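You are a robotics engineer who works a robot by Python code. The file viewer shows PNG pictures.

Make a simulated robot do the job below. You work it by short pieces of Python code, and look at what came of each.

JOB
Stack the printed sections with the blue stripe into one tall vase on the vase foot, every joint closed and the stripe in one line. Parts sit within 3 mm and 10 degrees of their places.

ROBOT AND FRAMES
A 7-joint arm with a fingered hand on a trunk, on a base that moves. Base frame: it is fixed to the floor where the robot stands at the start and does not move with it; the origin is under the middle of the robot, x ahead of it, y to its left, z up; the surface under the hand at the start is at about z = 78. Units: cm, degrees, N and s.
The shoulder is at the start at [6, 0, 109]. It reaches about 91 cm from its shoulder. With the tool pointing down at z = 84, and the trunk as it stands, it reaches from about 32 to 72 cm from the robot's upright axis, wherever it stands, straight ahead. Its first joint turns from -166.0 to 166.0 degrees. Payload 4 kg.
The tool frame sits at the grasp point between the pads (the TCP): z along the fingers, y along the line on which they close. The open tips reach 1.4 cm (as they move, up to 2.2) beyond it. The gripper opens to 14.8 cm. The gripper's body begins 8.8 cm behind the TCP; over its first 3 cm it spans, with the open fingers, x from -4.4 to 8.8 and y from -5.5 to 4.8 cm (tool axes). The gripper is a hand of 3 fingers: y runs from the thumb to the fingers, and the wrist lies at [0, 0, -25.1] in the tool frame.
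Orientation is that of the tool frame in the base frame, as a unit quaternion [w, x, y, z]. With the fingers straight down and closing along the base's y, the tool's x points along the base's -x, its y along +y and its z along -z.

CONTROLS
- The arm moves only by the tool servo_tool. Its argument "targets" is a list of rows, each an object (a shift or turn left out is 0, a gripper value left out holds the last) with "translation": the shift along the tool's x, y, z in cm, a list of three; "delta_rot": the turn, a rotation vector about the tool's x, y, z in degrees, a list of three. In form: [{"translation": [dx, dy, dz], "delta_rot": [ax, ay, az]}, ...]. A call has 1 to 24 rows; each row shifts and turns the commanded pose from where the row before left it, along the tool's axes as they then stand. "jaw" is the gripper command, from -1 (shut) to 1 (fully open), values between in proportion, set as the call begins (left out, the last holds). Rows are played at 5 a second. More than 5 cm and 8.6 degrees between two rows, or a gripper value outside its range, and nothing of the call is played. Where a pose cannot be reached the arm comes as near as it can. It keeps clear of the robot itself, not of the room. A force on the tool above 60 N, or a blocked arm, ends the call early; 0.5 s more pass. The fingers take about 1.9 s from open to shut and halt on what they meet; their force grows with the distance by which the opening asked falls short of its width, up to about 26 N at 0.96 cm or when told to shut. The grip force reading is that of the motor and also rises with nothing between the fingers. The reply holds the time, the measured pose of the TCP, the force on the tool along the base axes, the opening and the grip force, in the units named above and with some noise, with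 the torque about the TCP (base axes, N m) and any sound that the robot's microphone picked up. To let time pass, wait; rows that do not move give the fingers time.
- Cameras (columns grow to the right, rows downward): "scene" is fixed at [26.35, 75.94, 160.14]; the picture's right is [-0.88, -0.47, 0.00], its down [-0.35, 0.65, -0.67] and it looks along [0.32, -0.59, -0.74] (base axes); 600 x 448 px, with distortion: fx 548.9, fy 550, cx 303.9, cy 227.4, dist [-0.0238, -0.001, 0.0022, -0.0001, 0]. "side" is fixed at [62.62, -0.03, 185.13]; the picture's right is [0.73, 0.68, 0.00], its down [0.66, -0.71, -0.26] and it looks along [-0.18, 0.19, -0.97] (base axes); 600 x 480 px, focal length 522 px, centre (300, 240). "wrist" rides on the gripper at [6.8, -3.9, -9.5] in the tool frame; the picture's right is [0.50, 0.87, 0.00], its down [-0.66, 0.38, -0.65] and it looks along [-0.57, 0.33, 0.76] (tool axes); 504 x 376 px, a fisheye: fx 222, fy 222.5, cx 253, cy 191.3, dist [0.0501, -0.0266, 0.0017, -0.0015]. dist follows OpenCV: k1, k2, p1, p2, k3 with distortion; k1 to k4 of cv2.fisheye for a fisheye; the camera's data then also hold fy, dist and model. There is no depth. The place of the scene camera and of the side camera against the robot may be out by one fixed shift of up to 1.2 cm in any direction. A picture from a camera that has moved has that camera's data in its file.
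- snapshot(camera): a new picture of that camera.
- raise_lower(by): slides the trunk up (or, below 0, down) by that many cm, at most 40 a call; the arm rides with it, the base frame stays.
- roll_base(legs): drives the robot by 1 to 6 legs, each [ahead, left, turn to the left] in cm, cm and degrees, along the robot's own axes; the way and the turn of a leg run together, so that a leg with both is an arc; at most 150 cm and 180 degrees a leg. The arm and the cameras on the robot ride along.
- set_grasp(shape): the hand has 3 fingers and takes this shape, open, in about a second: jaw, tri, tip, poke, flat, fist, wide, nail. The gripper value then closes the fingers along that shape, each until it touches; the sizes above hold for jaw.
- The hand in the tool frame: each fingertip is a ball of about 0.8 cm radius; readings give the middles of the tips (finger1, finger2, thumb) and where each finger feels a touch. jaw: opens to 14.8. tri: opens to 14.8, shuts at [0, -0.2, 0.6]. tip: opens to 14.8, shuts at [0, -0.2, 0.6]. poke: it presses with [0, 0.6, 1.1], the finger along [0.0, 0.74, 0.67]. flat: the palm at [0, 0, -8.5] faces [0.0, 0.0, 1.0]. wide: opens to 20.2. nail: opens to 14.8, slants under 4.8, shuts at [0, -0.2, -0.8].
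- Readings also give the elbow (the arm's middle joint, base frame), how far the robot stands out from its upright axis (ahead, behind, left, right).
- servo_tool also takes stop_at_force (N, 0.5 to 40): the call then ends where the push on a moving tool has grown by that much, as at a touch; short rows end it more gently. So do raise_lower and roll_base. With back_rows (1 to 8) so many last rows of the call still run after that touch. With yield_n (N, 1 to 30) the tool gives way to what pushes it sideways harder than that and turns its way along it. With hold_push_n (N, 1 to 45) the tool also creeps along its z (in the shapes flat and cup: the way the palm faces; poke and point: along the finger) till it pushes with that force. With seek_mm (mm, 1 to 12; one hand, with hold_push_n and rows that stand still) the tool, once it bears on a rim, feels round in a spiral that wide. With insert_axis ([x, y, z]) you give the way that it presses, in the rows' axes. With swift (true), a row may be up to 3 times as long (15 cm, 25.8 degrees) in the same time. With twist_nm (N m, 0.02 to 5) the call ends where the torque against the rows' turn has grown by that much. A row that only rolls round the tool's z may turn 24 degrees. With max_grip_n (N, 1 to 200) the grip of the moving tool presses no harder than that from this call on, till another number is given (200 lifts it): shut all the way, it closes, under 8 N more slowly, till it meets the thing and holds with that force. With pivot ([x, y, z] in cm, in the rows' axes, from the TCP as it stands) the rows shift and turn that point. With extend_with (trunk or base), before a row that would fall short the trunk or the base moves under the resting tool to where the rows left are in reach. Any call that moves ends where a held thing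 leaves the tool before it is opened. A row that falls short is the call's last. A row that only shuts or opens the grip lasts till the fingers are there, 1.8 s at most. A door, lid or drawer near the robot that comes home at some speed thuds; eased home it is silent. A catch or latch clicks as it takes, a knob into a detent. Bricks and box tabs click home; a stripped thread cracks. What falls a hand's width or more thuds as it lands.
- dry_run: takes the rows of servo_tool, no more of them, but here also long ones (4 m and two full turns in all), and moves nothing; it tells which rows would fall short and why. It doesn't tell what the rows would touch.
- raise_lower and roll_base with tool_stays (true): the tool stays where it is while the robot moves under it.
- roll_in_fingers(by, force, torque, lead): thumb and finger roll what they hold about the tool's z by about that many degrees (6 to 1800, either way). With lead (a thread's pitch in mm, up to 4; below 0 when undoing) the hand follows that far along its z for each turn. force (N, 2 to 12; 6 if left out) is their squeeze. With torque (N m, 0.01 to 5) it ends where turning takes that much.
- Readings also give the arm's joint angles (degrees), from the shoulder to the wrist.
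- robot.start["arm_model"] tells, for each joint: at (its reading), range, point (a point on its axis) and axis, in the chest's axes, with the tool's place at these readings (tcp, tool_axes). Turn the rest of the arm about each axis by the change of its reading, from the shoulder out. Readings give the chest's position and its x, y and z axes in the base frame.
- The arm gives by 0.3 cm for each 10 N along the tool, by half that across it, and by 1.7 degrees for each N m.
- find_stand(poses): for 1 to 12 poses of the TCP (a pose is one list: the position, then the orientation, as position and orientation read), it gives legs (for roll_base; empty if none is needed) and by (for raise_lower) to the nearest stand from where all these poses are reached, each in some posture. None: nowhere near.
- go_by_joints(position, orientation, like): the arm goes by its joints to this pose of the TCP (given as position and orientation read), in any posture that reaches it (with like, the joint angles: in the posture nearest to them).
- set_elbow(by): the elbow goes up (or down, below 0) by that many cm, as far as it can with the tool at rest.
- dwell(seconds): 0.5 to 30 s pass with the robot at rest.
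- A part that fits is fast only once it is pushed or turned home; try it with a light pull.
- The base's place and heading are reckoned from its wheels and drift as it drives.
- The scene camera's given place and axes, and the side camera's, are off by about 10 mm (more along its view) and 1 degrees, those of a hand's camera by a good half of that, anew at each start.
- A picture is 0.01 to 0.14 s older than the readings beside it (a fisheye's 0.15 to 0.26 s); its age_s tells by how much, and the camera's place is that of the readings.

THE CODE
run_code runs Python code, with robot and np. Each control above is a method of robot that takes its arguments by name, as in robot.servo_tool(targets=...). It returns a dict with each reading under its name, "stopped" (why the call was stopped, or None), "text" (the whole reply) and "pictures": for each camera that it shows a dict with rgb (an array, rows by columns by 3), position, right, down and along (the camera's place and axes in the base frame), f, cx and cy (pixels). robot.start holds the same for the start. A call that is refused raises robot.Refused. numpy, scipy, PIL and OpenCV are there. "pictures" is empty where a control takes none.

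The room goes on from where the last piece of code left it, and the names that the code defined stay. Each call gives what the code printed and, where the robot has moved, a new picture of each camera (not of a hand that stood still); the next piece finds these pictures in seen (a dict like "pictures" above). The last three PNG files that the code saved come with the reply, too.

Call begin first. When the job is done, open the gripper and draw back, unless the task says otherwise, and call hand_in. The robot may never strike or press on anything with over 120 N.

Request:
begin()

```text
The code runs in /workdir/runs/start0.
time_s: 0.0
position: [37.8, 10.72, 110.27]
orientation: [-0.001, 0.0, 1.0, 0.0]
ft_force: [0.3, 0.2, 0.5]
torque: [-0.01, 0.01, -0.02]
finger_gap: 14.8
grip_force: 0.1
shape: jaw
fingertips: [[7.07, 4.1, 0.64], [-7.13, 4.12, 0.63], [0.01, -8.22, 0.66]]
joint angles: [-14.9, -3.0, 3.6, 112.8, 0.2, 70.1, -71.6]
elbow: [7.7, 0.67, 142.92]
trunk travel left (down, up): [-52.5, 6.5]
robot x, y, heading: [-0.14, -0.02, 0.1]
stands out: [46.1, 28.5, 33.0, 26.1]
chest position: [-0.01, 0.0, 108.94]
chest axes: [[1.0, 0.0, 0.0], [0.0, 1.0, -0.0001], [0.0, 0.0001, 1.0]]
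at 0 s; pictures: scene, wrist, side
```

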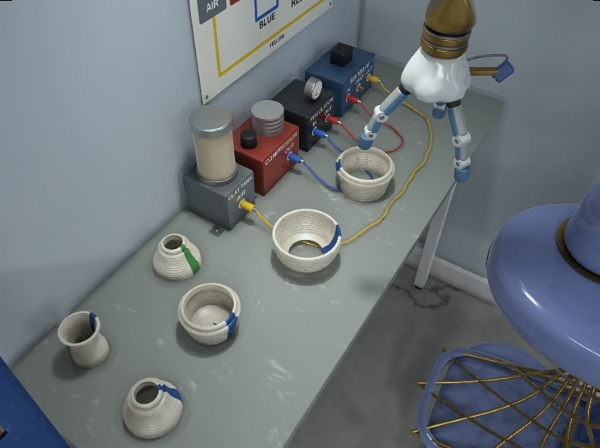

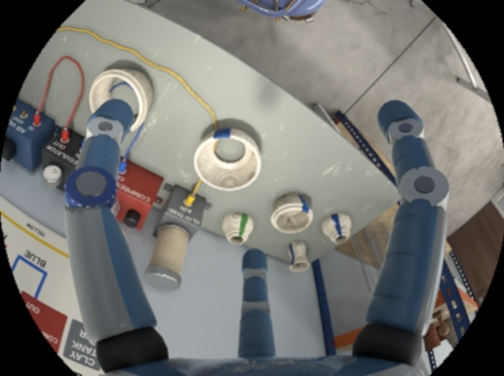

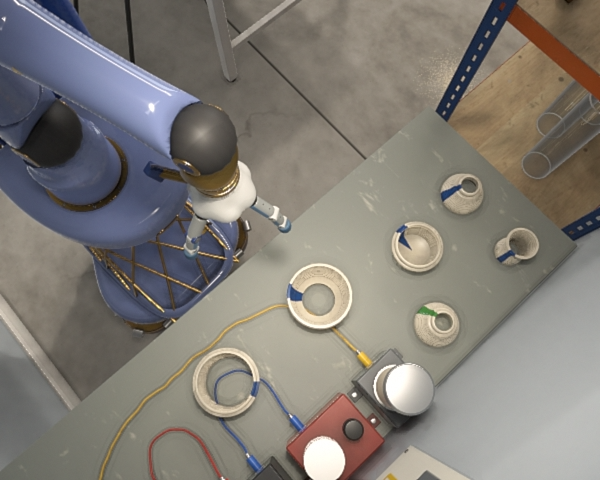

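```python
import numpy as np, cv2
from PIL import Image
print(robot.start.keys())
P=robot.start['pictures']
for k,v in P.items():
    print(k,{a:(b if a!='rgb' else b.shape) for a,b in v.items()})
print(robot.start['arm_model'])
def crop(pic,box,s,name):
    im=Image.fromarray(pic['rgb']).crop(box)
    im=im.resize((int(im.width*s),int(im.height*s)),Image.LANCZOS); im.save(name)
crop(P['scene'],(40,130,420,448),3.5,'a.png')
crop(P['side'],(170,150,570,440),3.5,'b.png')
crop(P['wrist'],(60,40,400,300),4,'c.png')
```

```text
dict_keys(['stopped', 'text', 'time_s', 'position', 'orientation', 'ft_force', 'torque', 'finger_gap', 'grip_force', 'shape', 'fingertips', 'joint angles', 'elbow', 'trunk travel left (down, up)', 'robot x, y, heading', 'stands out', 'chest position', 'chest axes', 'pictures', 'arm_model'])
scene {'position': array([ 26.35,  75.94, 160.14]), 'right': array([-0.8826, -0.4701,  0.    ]), 'down': array([-0.3473,  0.652 , -0.6741]), 'along': array([ 0.3169, -0.5949, -0.7387]), 'f': 548.9, 'cx': 303.9, 'cy': 227.4, 'fy': 550.0, 'dist': array([-0.0238, -0.001 ,  0.0022, -0.0001,  0.    ]), 'model': 'radial', 'age_s': 0.053, 'rgb': (448, 600, 3)}
wrist {'position': array([ 31.18,   6.81, 119.54]), 'right': array([-0.4994,  0.8664, -0.0009]), 'down': array([0.6554, 0.3783, 0.6537]), 'along': array([ 0.5667,  0.3259, -0.7567]), 'f': 222.0, 'cx': 253.0, 'cy': 191.3, 'fy': 222.5, 'dist': array([ 0.0501, -0.0266,  0.0017, -0.0015]), 'model': 'fisheye', 'age_s': 0.197, 'rgb': (376, 504, 3)}
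side {'position': array([ 6.2620e+01, -3.0000e-02,  1.8513e+02]), 'right': array([0.7329, 0.6804, 0.    ]), 'down': array([ 0.6574, -0.7082, -0.2574]), 'along': array([-0.1751,  0.1886, -0.9663]), 'f': 521.5, 'cx': 300.0, 'cy': 240.0, 'age_s': 0.022, 'rgb': (480, 600, 3)}
{'at': [-14.87, -2.97, 3.56, 112.8, 0.17, 70.12, -71.61], 'range': [[-164.0, 164.0], [-84.0, 118.0], [-147.0, 147.0], [2.0, 147.0], [-164.0, 164.0], [-115.0, 115.0], [-172.0, 172.0]], 'point': [[6.0, -0.01, -16.17], [6.0, -0.01, 0.02], [5.49, -0.14, 10.1], [7.77, 0.69, 33.82], [18.19, 4.16, 33.74], [37.82, 10.67, 26.28], [37.82, 10.67, 19.28]], 'axis': [[0.0, 0.0001, -1.0], [-0.2566, 0.9665, 0.0001], [-0.05, -0.0134, 0.9987], [-0.316, 0.9488, -0.0031], [0.8928, 0.2962, -0.3394], [-0.315, 0.9491, -0.0003], [0.0007, -0.0001, -1.0]], 'slides': [False, False, False, False, False, False, False], 'tcp': [37.84, 10.67, 1.21], 'tool_axes': [[-1.0, 0.0005, -0.0007], [0.0005, 1.0, -0.0001], [0.0007, -0.0001, -1.0]]}
at 0 s; pictures: a.png, b.png, c.png
```

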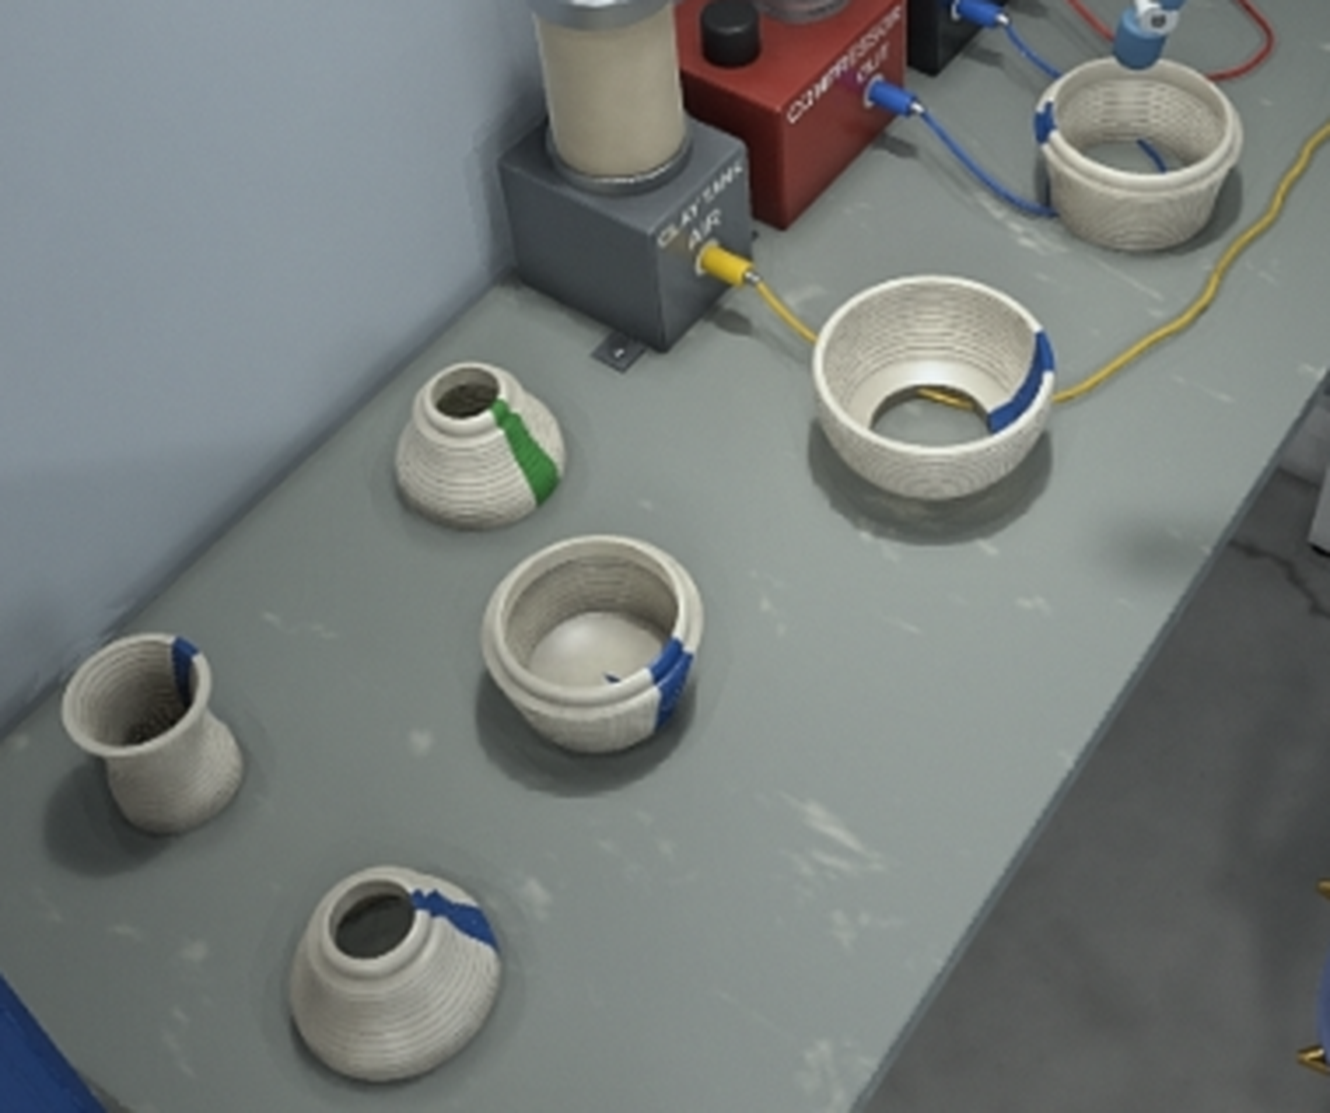

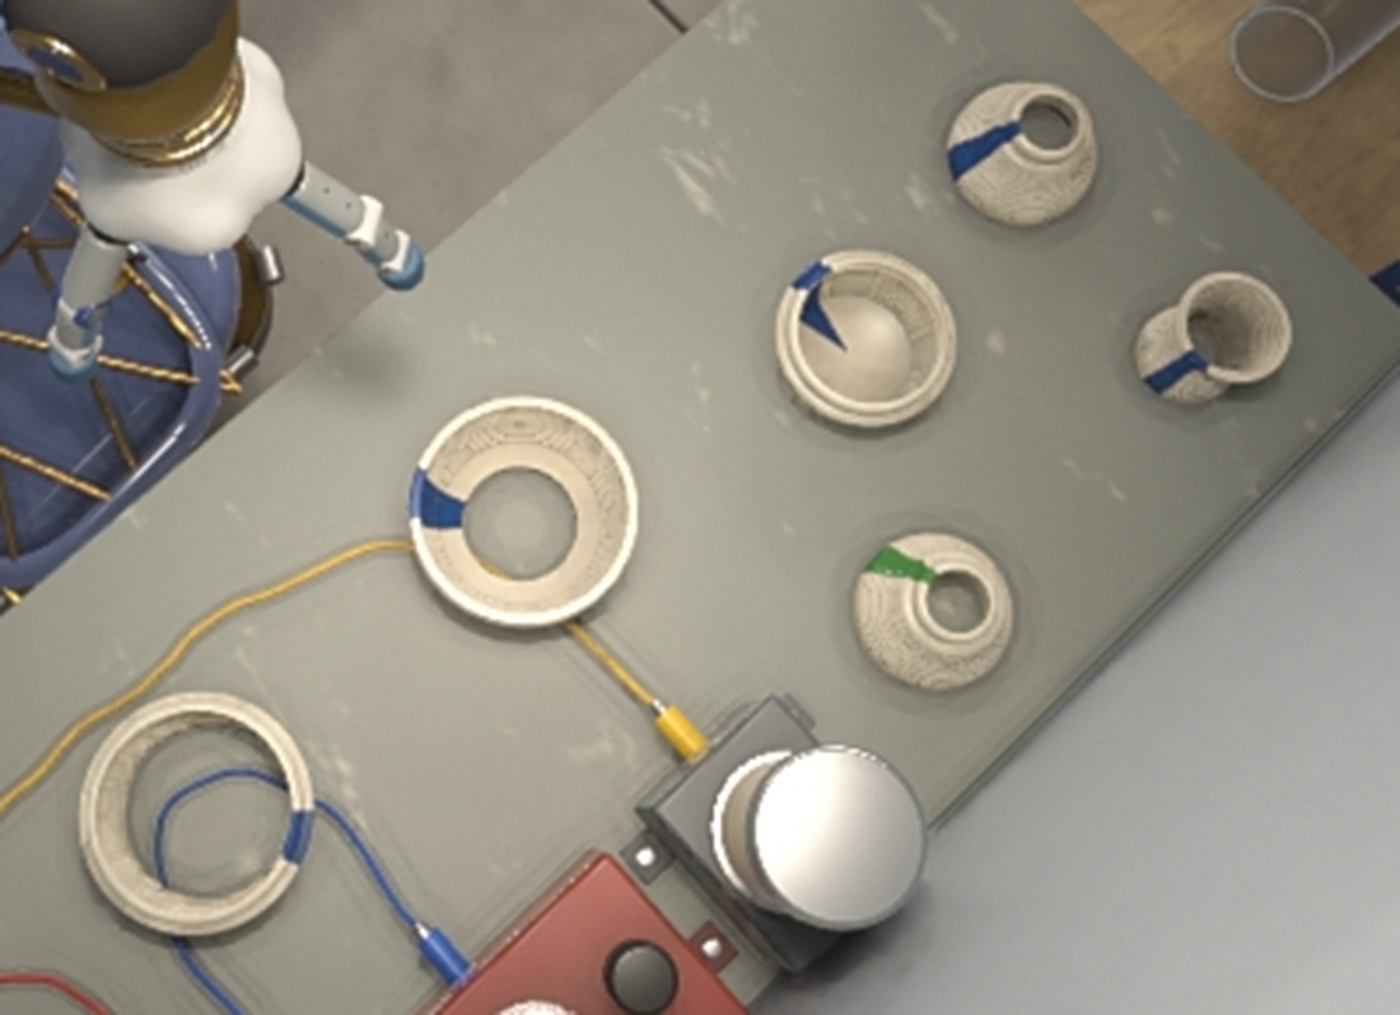

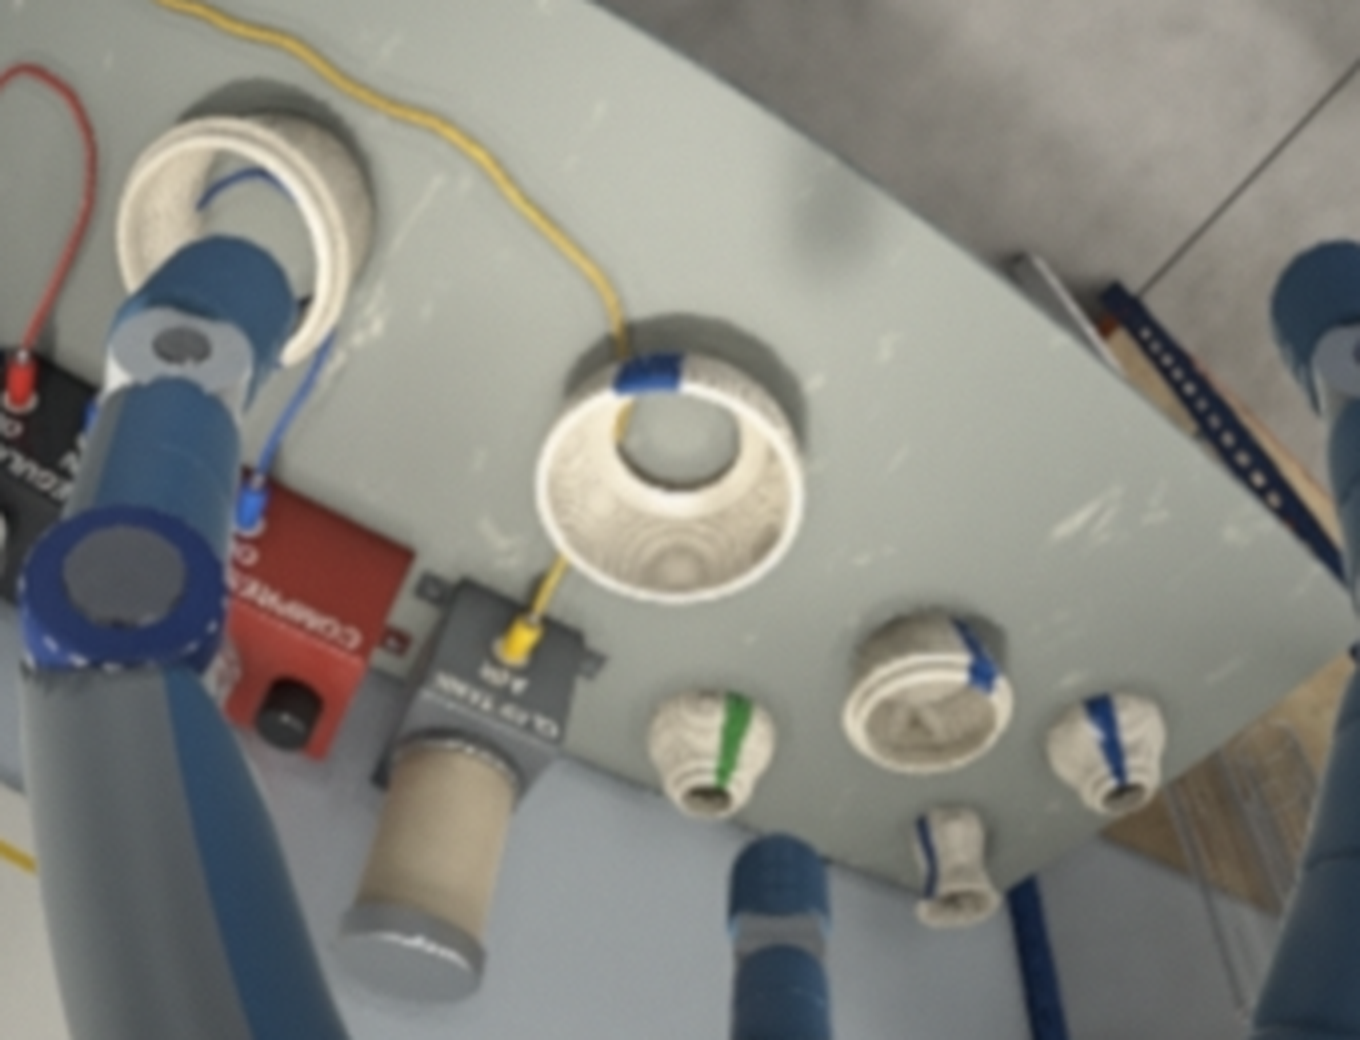

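```python
from scipy.spatial.transform import Rotation as Rot
from scipy.optimize import least_squares
def Rc(p): return np.array([p['right'],p['down'],p['along']],float)
def proj(p,X):
    X=np.atleast_2d(np.array(X,float)); c=(X-p['position'])@Rc(p).T
    fx=p['f'];fy=p.get('fy',fx)
    m=p.get('model')
    if m=='fisheye':
        r=np.hypot(c[:,0],c[:,1]); th=np.arctan2(r,c[:,2]); k=p['dist']
        td=th*(1+k[0]*th**2+k[1]*th**4+k[2]*th**6+k[3]*th**8)
        s=td/np.maximum(r,1e-9); x=c[:,0]*s;y=c[:,1]*s
    else:
        x=c[:,0]/c[:,2];y=c[:,1]/c[:,2]
        if m=='radial':
            k1,k2,p1,p2,k3=p['dist']; r2=x*x+y*y; s=1+k1*r2+k2*r2**2+k3*r2**3
            x,y=x*s+2*p1*x*y+p2*(r2+2*x*x), y*s+p1*(r2+2*y*y)+2*p2*x*y
    return np.stack([fx*x+p['cx'],fy*y+p['cy']],1)
def ray(p,uv):
    uv=np.atleast_2d(np.array(uv,float)); fx=p['f'];fy=p.get('fy',fx)
    x=(uv[:,0]-p['cx'])/fx;y=(uv[:,1]-p['cy'])/fy; m=p.get('model')
    if m=='fisheye':
        td=np.hypot(x,y); th=td.copy(); k=p['dist']
        for i in range(30): th=td/(1+k[0]*th**2+k[1]*th**4+k[2]*th**6+k[3]*th**8)
        s=np.sin(th)/np.maximum(td,1e-9); d=np.stack([x*s,y*s,np.cos(th)],1)
    else:
        if m=='radial':
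            k1,k2,p1,p2,k3=p['dist']; x0,y0=x.copy(),y.copy()
            for i in range(20):
                r2=x*x+y*y; s=1+k1*r2+k2*r2**2+k3*r2**3
                x,y=(x0-2*p1*x*y-p2*(r2+2*x*x))/s,(y0-p1*(r2+2*y*y)-2*p2*x*y)/s
        d=np.stack([x,y,np.ones_like(x)],1)
    d=d@Rc(p); return d/np.linalg.norm(d,axis=1)[:,None]
def onz(p,uv,z):
    d=ray(p,uv); t=(z-p['position'][2])/d[:,2]; return p['position']+d*t[:,None]
def tri(obs):
    A=np.zeros((3,3));b=np.zeros(3)
    for p,uv in obs:
        d=ray(p,uv)[0]; M=np.eye(3)-np.outer(d,d); A+=M;b+=M@p['position']
    X=np.linalg.solve(A,b); return X,[np.round(proj(p,X)[0]-uv,1) for p,uv in obs]
sa=lambda u,v:(40+u/3.5-.5,130+v/3.5-.5)
sb=lambda u,v:(170+u/3.5-.5,150+v/3.5-.5)
sc=lambda u,v:(60+u/4-.5,40+v/4-.5)
D={'foot':((594,612),(866,334),(928,718)),'ringA':((1140,116),(195,816),(222,262)),'bowl':((933,366),(524,512),(670,495)),'cone':((372,918),(1047,124),(1124,797)),'neck':((137,695),(1236,326),(958,906)),'green':((466,391),(957,600),(709,800))}
for k,(a,b,c) in D.items():
    print(k,tri([(P['scene'],sa(*a)),(P['side'],sb(*b))]),tri([(P['scene'],sa(*a)),(P['side'],sb(*b)),(P['wrist'],sc(*c))]))
print(onz(P['side'],[(436,111),(577,245),(0,470),(290,240),(440,380)],78))
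for k in P: 
    Image.fromarray(P[k]['rgb']).resize((P[k]['rgb'].shape[1]*2,P[k]['rgb'].shape[0]*2),Image.LANCZOS).save(k+'.png')
```

```text
foot (array([63.60758462, 36.15872005, 83.15361446]), [array([10.4,  0.6]), array([8.7, 1.4])]) (array([63.39559974, 36.22275717, 82.19003848]), [array([11.9,  4.6]), array([7. , 1.6]), array([-1.7,  2.9])])
ringA (array([54.65228951, -9.14989458, 83.78199648]), [array([ 9.7, -0.7]), array([10.4,  3.3])]) (array([54.30525028, -9.92192854, 82.64787087]), [array([12.1,  1.7]), array([7., 5.]), array([0.9, 5.5])])
bowl (array([56.32130532, 14.8931015 , 83.81507215]), [array([ 9.9, -0. ]), array([9.1, 2.4])]) (array([56.03984332, 14.67840037, 82.70468371]), [array([11.7,  3.7]), array([7.1, 3.1]), array([-1.5,  4.2])])
cone (array([63.13930793, 53.57804842, 83.06855434]), [array([11.3,  0.6]), array([8.3, 0.6])]) (array([62.80677505, 53.80077031, 82.6410588 ]), [array([12.7,  4.1]), array([ 7. , -0.4]), array([-2.1,  1.9])])
neck (array([78.657943  , 50.57335815, 84.60043202]), [array([11.1,  1.2]), array([9.2, 0.3])]) (array([78.58844698, 50.74255546, 83.97713412]), [array([11.8,  4.2]), array([8.1, 0.2]), array([-1.1,  1.5])])
green (array([77.18214911, 27.90475409, 83.4340104 ]), [array([10.7,  1.1]), array([10.3,  1.5])]) (array([77.22109093, 27.85677689, 82.56141431]), [array([11.4,  3.9]), array([9.1, 2.3]), array([-0.7,  2. ])])
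[[ 45.22213717  64.20580307  78.        ]
 [ 87.0026388   60.04035241  78.        ]
 [ 32.18472057 -51.13848768  78.        ]
 [ 41.64925081  19.43289459  78.        ]
 [ 83.12046166  18.71172772  78.        ]]
at 0 s; pictures: scene.png, wrist.png, side.png
```

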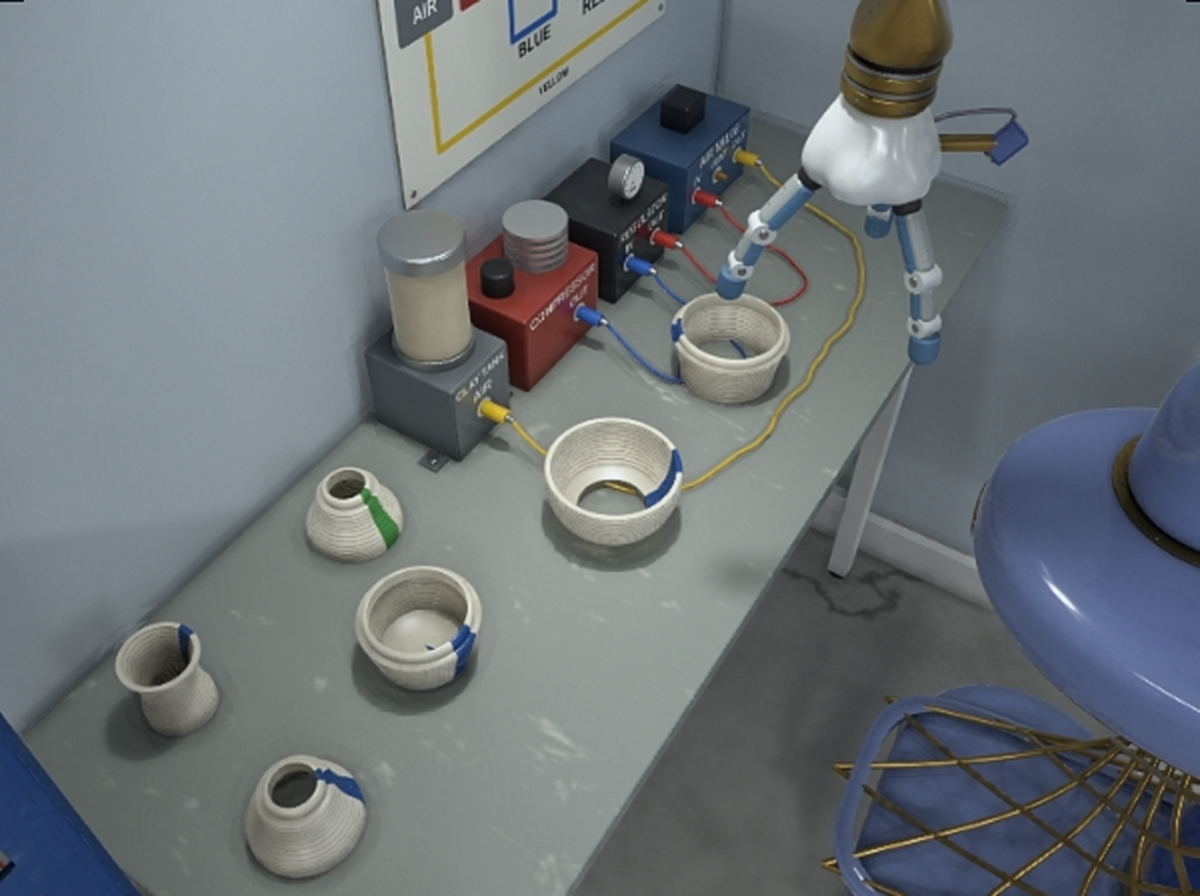

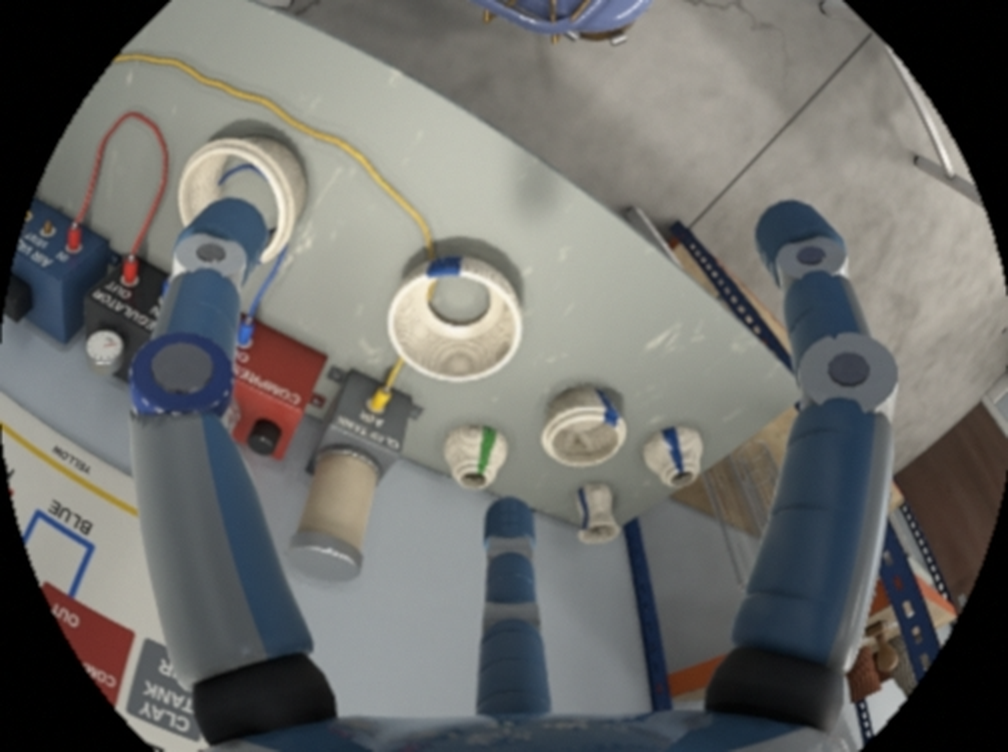

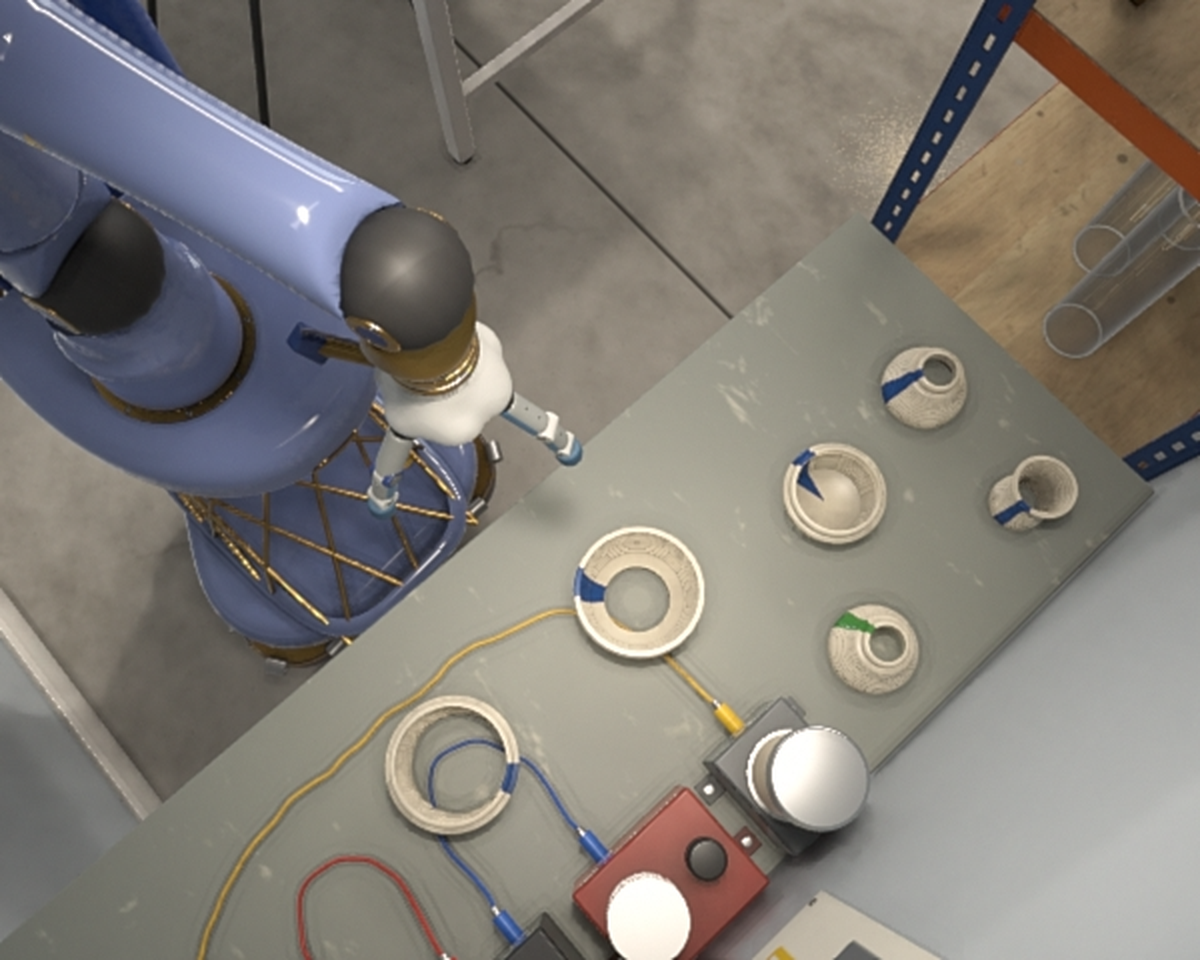

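```python
import pickle,time
LAST={'r':robot.start}
def q2R(q): return Rot.from_quat([q[1],q[2],q[3],q[0]]).as_matrix()
def R2q(R):
    q=Rot.from_matrix(R).as_quat(); return [float(q[3]),float(q[0]),float(q[1]),float(q[2])]
R0=np.array([[-1,0,0],[0,1,0],[0,0,-1.]])
def Rz(a): return Rot.from_euler('z',a,degrees=True).as_matrix()
def Rx(a): return Rot.from_euler('x',a,degrees=True).as_matrix()
def Ry(a): return Rot.from_euler('y',a,degrees=True).as_matrix()
def down(yaw): return Rz(yaw)@R0
def pose():
    r=LAST['r']; return np.array(r['position'],float),q2R(r['orientation'])
def mkrows(p0,Ra,way,step=3.0,astep=7.0):
    rows=[];p=p0.copy();R=Ra.copy()
    for (p1,R1) in way:
        p1=np.array(p1,float); rv=Rot.from_matrix(R.T@R1).as_rotvec()
        n=max(1,int(np.ceil(max(np.linalg.norm(p1-p)/step,np.degrees(np.linalg.norm(rv))/astep)-1e-6)))
        dp=(p1-p)/n; dR=Rot.from_rotvec(rv/n).as_matrix()
        for i in range(n):
            rows.append({'translation':[float(x) for x in R.T@dp],'delta_rot':[float(x) for x in np.degrees(rv/n)]})
            p=p+dp;R=R@dR
    return rows
def brief(r):
    R=q2R(r['orientation'])
    print('t',r['time_s'],'pos',r['position'],'z_tool',np.round(R[:,2],3),'yaw',round(float(np.degrees(np.arctan2(-R[0,1],R[1,1]))),1),'F',r['ft_force'],'T',r['torque'],'gap',r['finger_gap'],'grip',r['grip_force'],'stop',r['stopped'])
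def servo(rows,**kw):
    r=robot.servo_tool(targets=rows,**kw); LAST['r']=r; return r
def move(p1=None,R1=None,step=3.0,astep=7.0,way=None,quiet=False,**kw):
    p0,Ra=pose()
    if way is None: way=[(p0 if p1 is None else p1,Ra if R1 is None else R1)]
    rows=mkrows(p0,Ra,way,step,astep)
    for i in range(0,len(rows),24):
        r=servo(rows[i:i+24],**kw)
        if r['stopped']: break
    if not quiet: brief(r)
    return r
def dry(way):
    p0,Ra=pose(); rows=mkrows(p0,Ra,way,1000,90); return robot.dry_run(targets=rows)['text']
VIEWS=[]
def grab(tag,cams=('wrist','scene','side')):
    r=robot.dwell(seconds=0.5); LAST['r']=r
    v={'tag':tag,'r':{k:x for k,x in r.items() if k!='pictures'}}
    for c in cams:
        s=robot.snapshot(camera=c); v[c]=s['pictures'][c]
    VIEWS.append(v); return v
def save(pic,name,s=2,box=None):
    im=Image.fromarray(pic['rgb'])
    if box: im=im.crop(box)
    im.resize((int(im.width*s),int(im.height*s)),Image.LANCZOS).save(name)
v=grab('start')
print(v['r']['text'])
r=move([48,16,103],down(0))
print(r['text'])
v=grab('v1'); save(v['wrist'],'a.png',2.5)
```

```text
time_s: 0.5
position: [37.8, 10.72, 110.27]
orientation: [-0.001, 0.0, 1.0, 0.0]
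ft_force: [0.3, 1.1, 0.7]
mean force: [-0.05, 0.01, 0.15]
torque: [-0.04, -0.05, 0.01]
finger_gap: 14.8
grip_force: 0.0
shape: jaw
fingertips: [[7.07, 4.1, 0.64], [-7.13, 4.12, 0.63], [0.01, -8.22, 0.66]]
joint angles: [-14.9, -3.0, 3.6, 112.8, 0.2, 70.1, -71.6]
elbow: [7.7, 0.67, 142.92]
trunk travel left (down, up): [-52.5, 6.5]
robot x, y, heading: [-0.14, -0.02, 0.1]
stands out: [46.1, 28.5, 33.0, 26.1]
chest position: [-0.01, 0.0, 108.94]
chest axes: [[1.0, 0.0, 0.0], [0.0, 1.0, -0.0001], [0.0, 0.0001, 1.0]]
t 2.0 pos [47.98, 16.12, 103.04] z_tool [-0.004 -0.002 -1.   ] yaw 0.0 F [0.1, -0.1, 0.0] T [-0.01, 0.0, 0.02] gap 14.8 grip 0.0 stop None
time_s: 2.0
position: [47.98, 16.12, 103.04]
orientation: [-0.002, 0.0, 1.0, -0.001]
ft_force: [0.1, -0.1, 0.0]
torque: [-0.01, 0.0, 0.02]
finger_gap: 14.8
grip_force: 0.0
shape: jaw
fingertips: [[7.07, 4.1, 0.64], [-7.13, 4.12, 0.63], [0.01, -8.22, 0.66]]
joint angles: [-16.9, 19.2, 5.0, 97.9, -1.9, 63.1, -67.6]
elbow: [19.7, 4.62, 139.45]
joints allow a turn about the tool's z of: [290.0, -110.0]
trunk travel left (down, up): [-52.5, 6.5]
robot x, y, heading: [-0.14, -0.02, 0.1]
stands out: [56.2, 28.5, 33.0, 26.1]
chest position: [-0.02, -0.01, 108.94]
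chest axes: [[1.0, 0.0, 0.0001], [0.0, 1.0, 0.0], [-0.0001, 0.0, 1.0]]
at 2 s; pictures: scene, wrist, side, a.png
```

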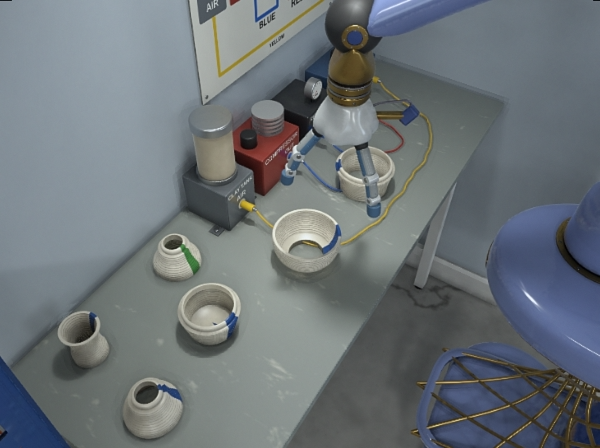

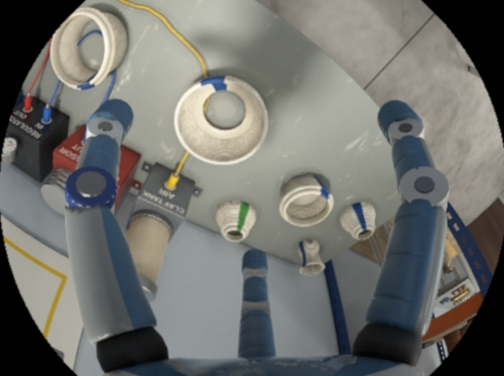

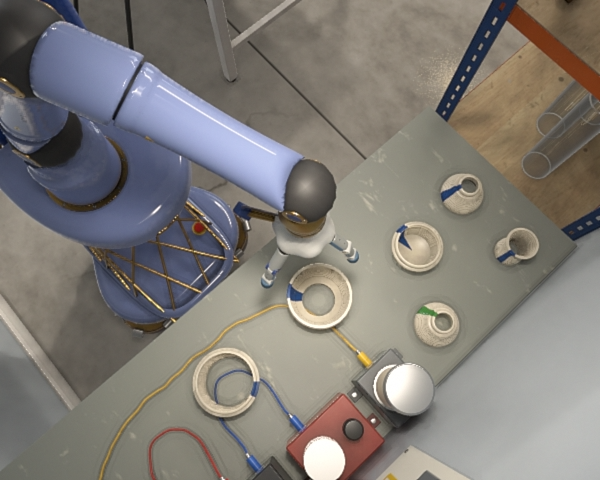

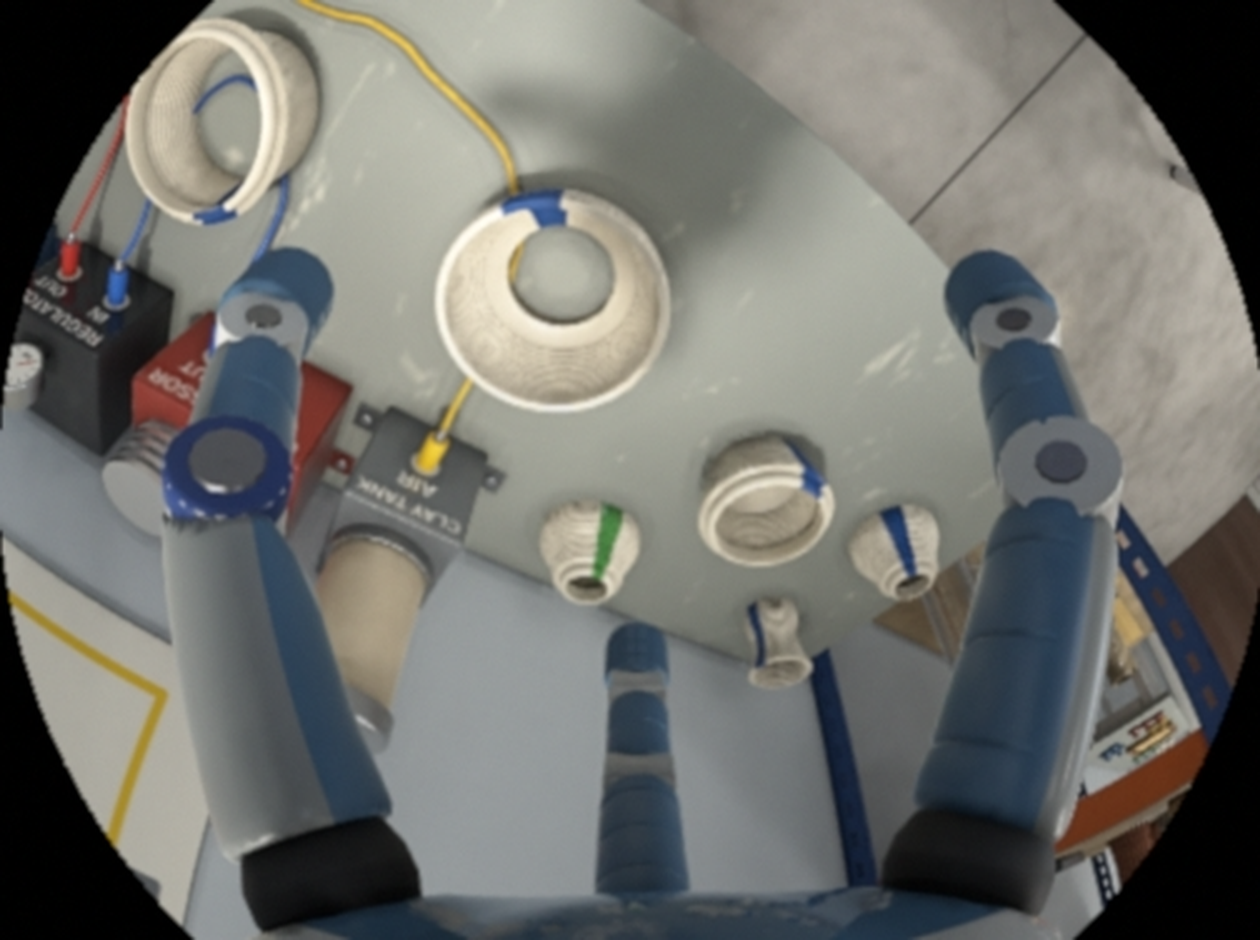

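```python
v=VIEWS[-1]
for z in (70,75,80,85,90):
    a=onz(v['side'],[(188,190),(175,225),(130,247),(80,240),(40,218),(185,165)],z)
    b=onz(v['scene'],[(487,262),(492,235),(520,208),(505,310),(560,362)],z)
    print(z,np.round(np.hypot(a[:,0],a[:,1]),1),np.round(np.hypot(b[:,0],b[:,1]),1))
for z in (0,5,10,15):
    print(z,np.round(onz(v['side'],[(248,230),(236,258),(140,333),(95,280),(166,322)],z)[:,:2],1).tolist())
print(np.round(onz(v['wrist'],np.array([(640,5),(740,90),(850,175),(940,255)])/2.5,78),1))
print(np.round(onz(v['wrist'],np.array([(465,548),(620,607),(740,657),(810,655),(870,620)])/2.5,78),1))
save(v['side'],'a.png',3,(0,0,320,400))
```

```text
70 [19.6 19.  15.4 12.7 15.7 19.6] [27.  30.9 34.9 20.4 13.4]
75 [20.8 20.8 17.3 13.5 14.2 20.2] [26.4 28.9 31.2 21.8 16.9]
80 [22.2 22.6 19.3 14.6 13.3 21. ] [26.5 27.6 28.  23.9 20.5]
85 [23.7 24.5 21.3 16.1 13.1 22.1] [27.4 27.3 25.8 26.4 24.2]
90 [25.2 26.3 23.3 17.8 13.5 23.4] [29.  27.8 24.6 29.3 27.9]
0 [[12.4, 25.8], [16.6, 15.3], [10.9, -26.8], [-14.9, -25.0], [14.8, -18.0]]
5 [[13.8, 25.1], [17.9, 14.9], [12.3, -26.1], [-12.8, -24.4], [16.1, -17.5]]
10 [[15.1, 24.4], [19.1, 14.5], [13.7, -25.4], [-10.7, -23.7], [17.4, -17.0]]
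15 [[16.5, 23.7], [20.3, 14.0], [15.1, -24.6], [-8.6, -23.0], [18.7, -16.5]]
[[37.3 10.3 78. ]
 [38.7 17.7 78. ]
 [39.  26.2 78. ]
 [39.1 35.  78. ]]
[[82.4 17.4 78. ]
 [82.9 34.6 78. ]
 [84.9 52.2 78. ]
 [80.8 60.1 78. ]
 [71.9 61.5 78. ]]
at 2 s; pictures: a.png
```

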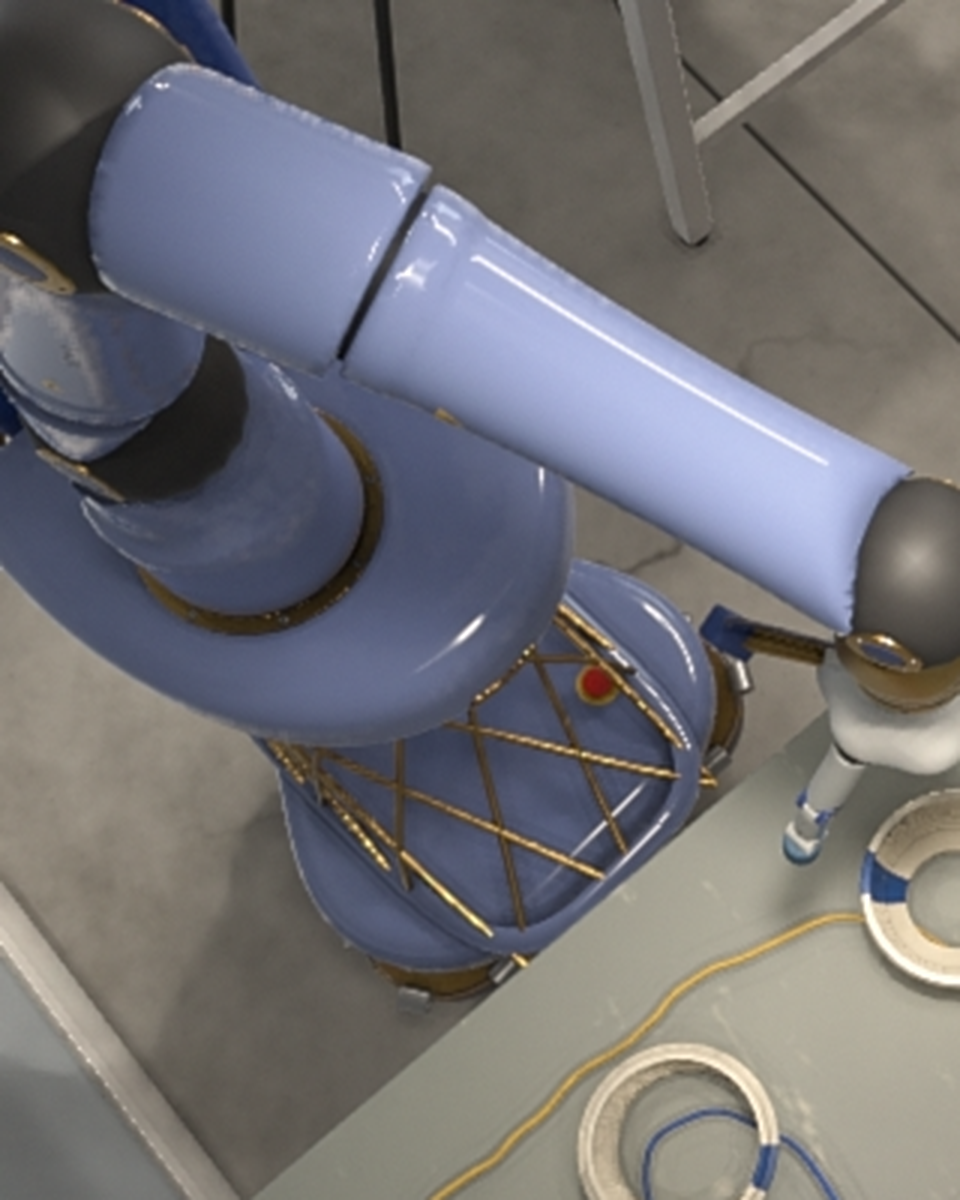

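```python
print(np.round(onz(v['side'],[(232,80),(365,158),(440,118),(80,405),(131,62)],0),1))
print(np.round(onz(v['scene'],[(419,287)],0),1))
print(np.round(onz(VIEWS[0]['wrist'],[(345,113),(318,106)],0),1))
print(robot.find_stand(poses=[[78.6,50.7,84]+R2q(down(0)),[54,-10,82]+R2q(down(0)),[63,36,110]+R2q(down(0))])['text'])
save(v['side'],'a.png',3,(100,0,500,250))
```

```text
[[-35.9  66.1   0. ]
 [ 25.2  76.9   0. ]
 [ 35.6 109.7   0. ]
 [ 13.8 -57.    0. ]
 [-71.6  44.2   0. ]]
[[ 44.9 -47.    0. ]]
[[41.5 74.7  0. ]
 [47.5 58.4  0. ]]
legs: [[22.5, 30.0, 0.0]]
by: 0.0
at 2 s; pictures: scene, wrist, side, a.png
```

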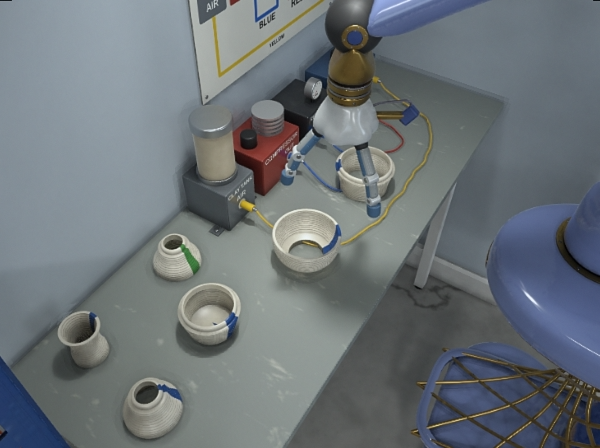

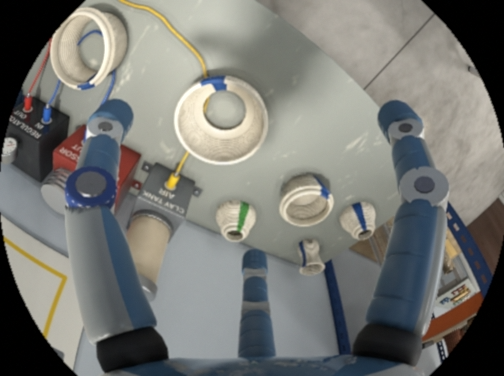

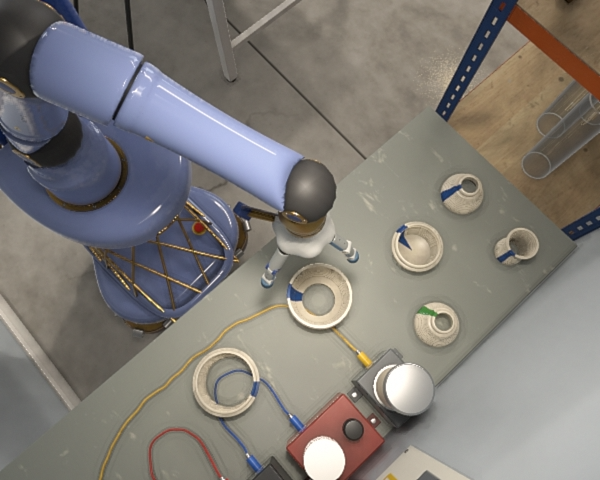

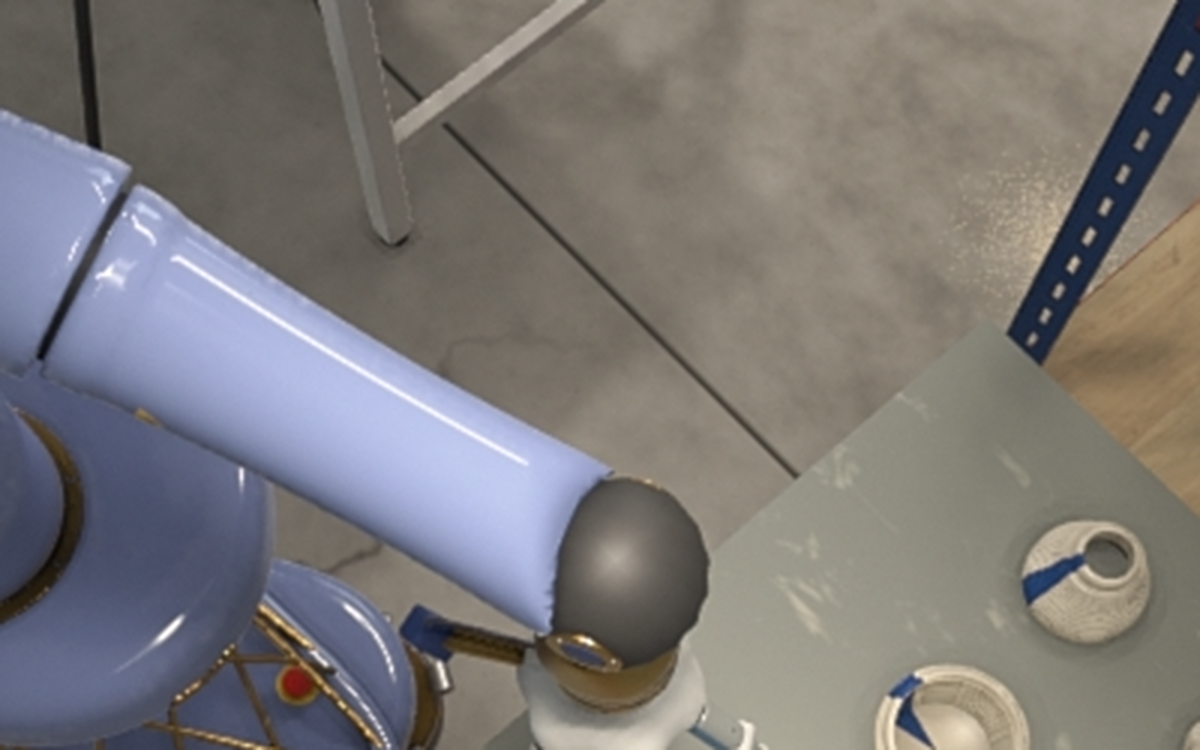

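```python
r=move([44,10,106],down(0))
r=robot.roll_base(legs=[[0,26,0],[8,0,0]]); LAST['r']=r; print(r['text'])
v=grab('b0')
```

```text
t 3.5 pos [44.11, 10.09, 105.89] z_tool [ 0.     0.002 -1.   ] yaw -0.0 F [0.5, -0.4, -0.3] T [0.0, 0.01, 0.03] gap 14.8 grip 0.1 stop None
time_s: 6.8
position: [52.29, 35.55, 105.9]
orientation: [0.001, 0.003, 1.0, 0.0]
ft_force: [0.0, 0.1, 0.3]
torque: [-0.01, -0.01, -0.01]
finger_gap: 14.8
grip_force: 0.1
shape: jaw
fingertips: [[7.07, 4.1, 0.64], [-7.13, 4.12, 0.63], [0.01, -8.22, 0.66]]
joint angles: [-11.8, 8.7, 3.4, 107.0, -0.7, 64.2, -74.6]
elbow: [22.34, 27.62, 141.71]
trunk travel left (down, up): [-52.5, 6.5]
robot x, y, heading: [8.05, 25.84, -0.3]
stands out: [52.5, 34.5, 33.0, 29.0]
chest position: [8.06, 25.79, 108.96]
chest axes: [[1.0, -0.0062, -0.0002], [0.0062, 1.0, 0.0], [0.0002, 0.0, 1.0]]
at 7 s; pictures: scene, wrist, side
```

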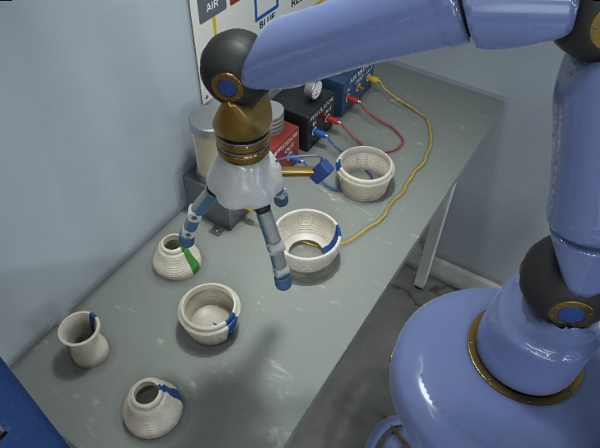

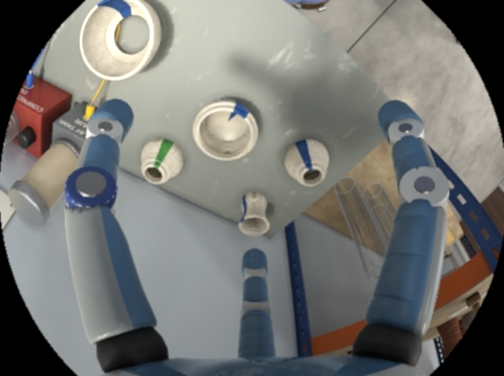

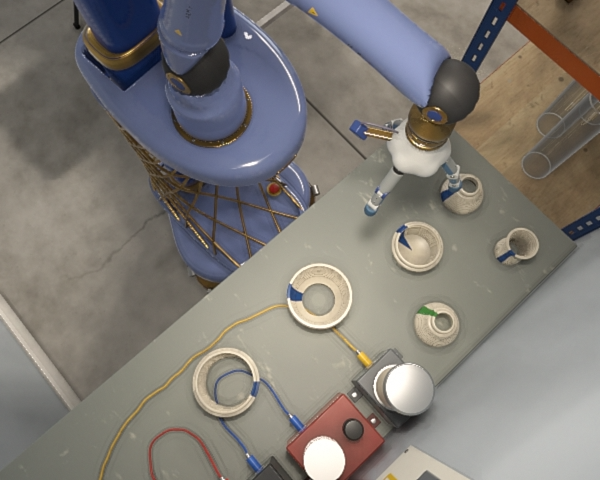

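```python
CAL=[VIEWS[-1]]
for p,y in [((61,36,94),0),((61,36,94),70),((61,36,94),-10),((61,36,94),-90),((61,36,94),-170)]:
    r=move(p,down(y),astep=8)
    if r['stopped']: break
    CAL.append(grab('c'))
def sheet(pics,name,s=1.6,cols=2,box=None):
    ims=[]
    for p in pics:
        im=Image.fromarray(p['rgb'] if isinstance(p,dict) else p)
        if box: im=im.crop(box)
        ims.append(im.resize((int(im.width*s),int(im.height*s)),Image.LANCZOS))
    w=max(i.width for i in ims);h=max(i.height for i in ims); rows=(len(ims)+cols-1)//cols
    S=Image.new('RGB',(w*cols,h*rows))
    for i,im in enumerate(ims): S.paste(im,((i%cols)*w,(i//cols)*h))
    S.save(name)
sheet([CAL[i]['wrist'] for i in (1,2,4,5)],'a.png')
```

```text
t 8.8 pos [60.97, 36.11, 93.94] z_tool [-0.     0.002 -1.   ] yaw 0.2 F [-0.4, -0.7, -0.4] T [-0.02, 0.02, -0.01] gap 14.8 grip 0.0 stop None
t 11.4 pos [60.95, 35.95, 94.2] z_tool [ 0.002 -0.003 -1.   ] yaw 70.2 F [-0.4, -0.2, 0.0] T [-0.01, -0.02, -0.01] gap 14.8 grip 0.0 stop None
t 14.5 pos [61.14, 36.1, 93.86] z_tool [-0.006 -0.001 -1.   ] yaw -10.4 F [-0.3, 0.8, -0.4] T [-0.02, 0.01, 0.0] gap 14.8 grip 0.1 stop None
t 17.4 pos [60.91, 36.0, 93.81] z_tool [-0.001  0.001 -1.   ] yaw -90.0 F [0.2, -0.1, 0.1] T [0.0, -0.01, -0.02] gap 14.8 grip 0.1 stop None
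t 20.6 pos [60.97, 35.97, 94.21] z_tool [ 0.004  0.002 -1.   ] yaw -170.1 F [0.2, 0.4, -1.1] T [0.01, 0.02, 0.02] gap 14.8 grip 0.0 stop None
at 21 s; pictures: scene, wrist, side, a.png
```

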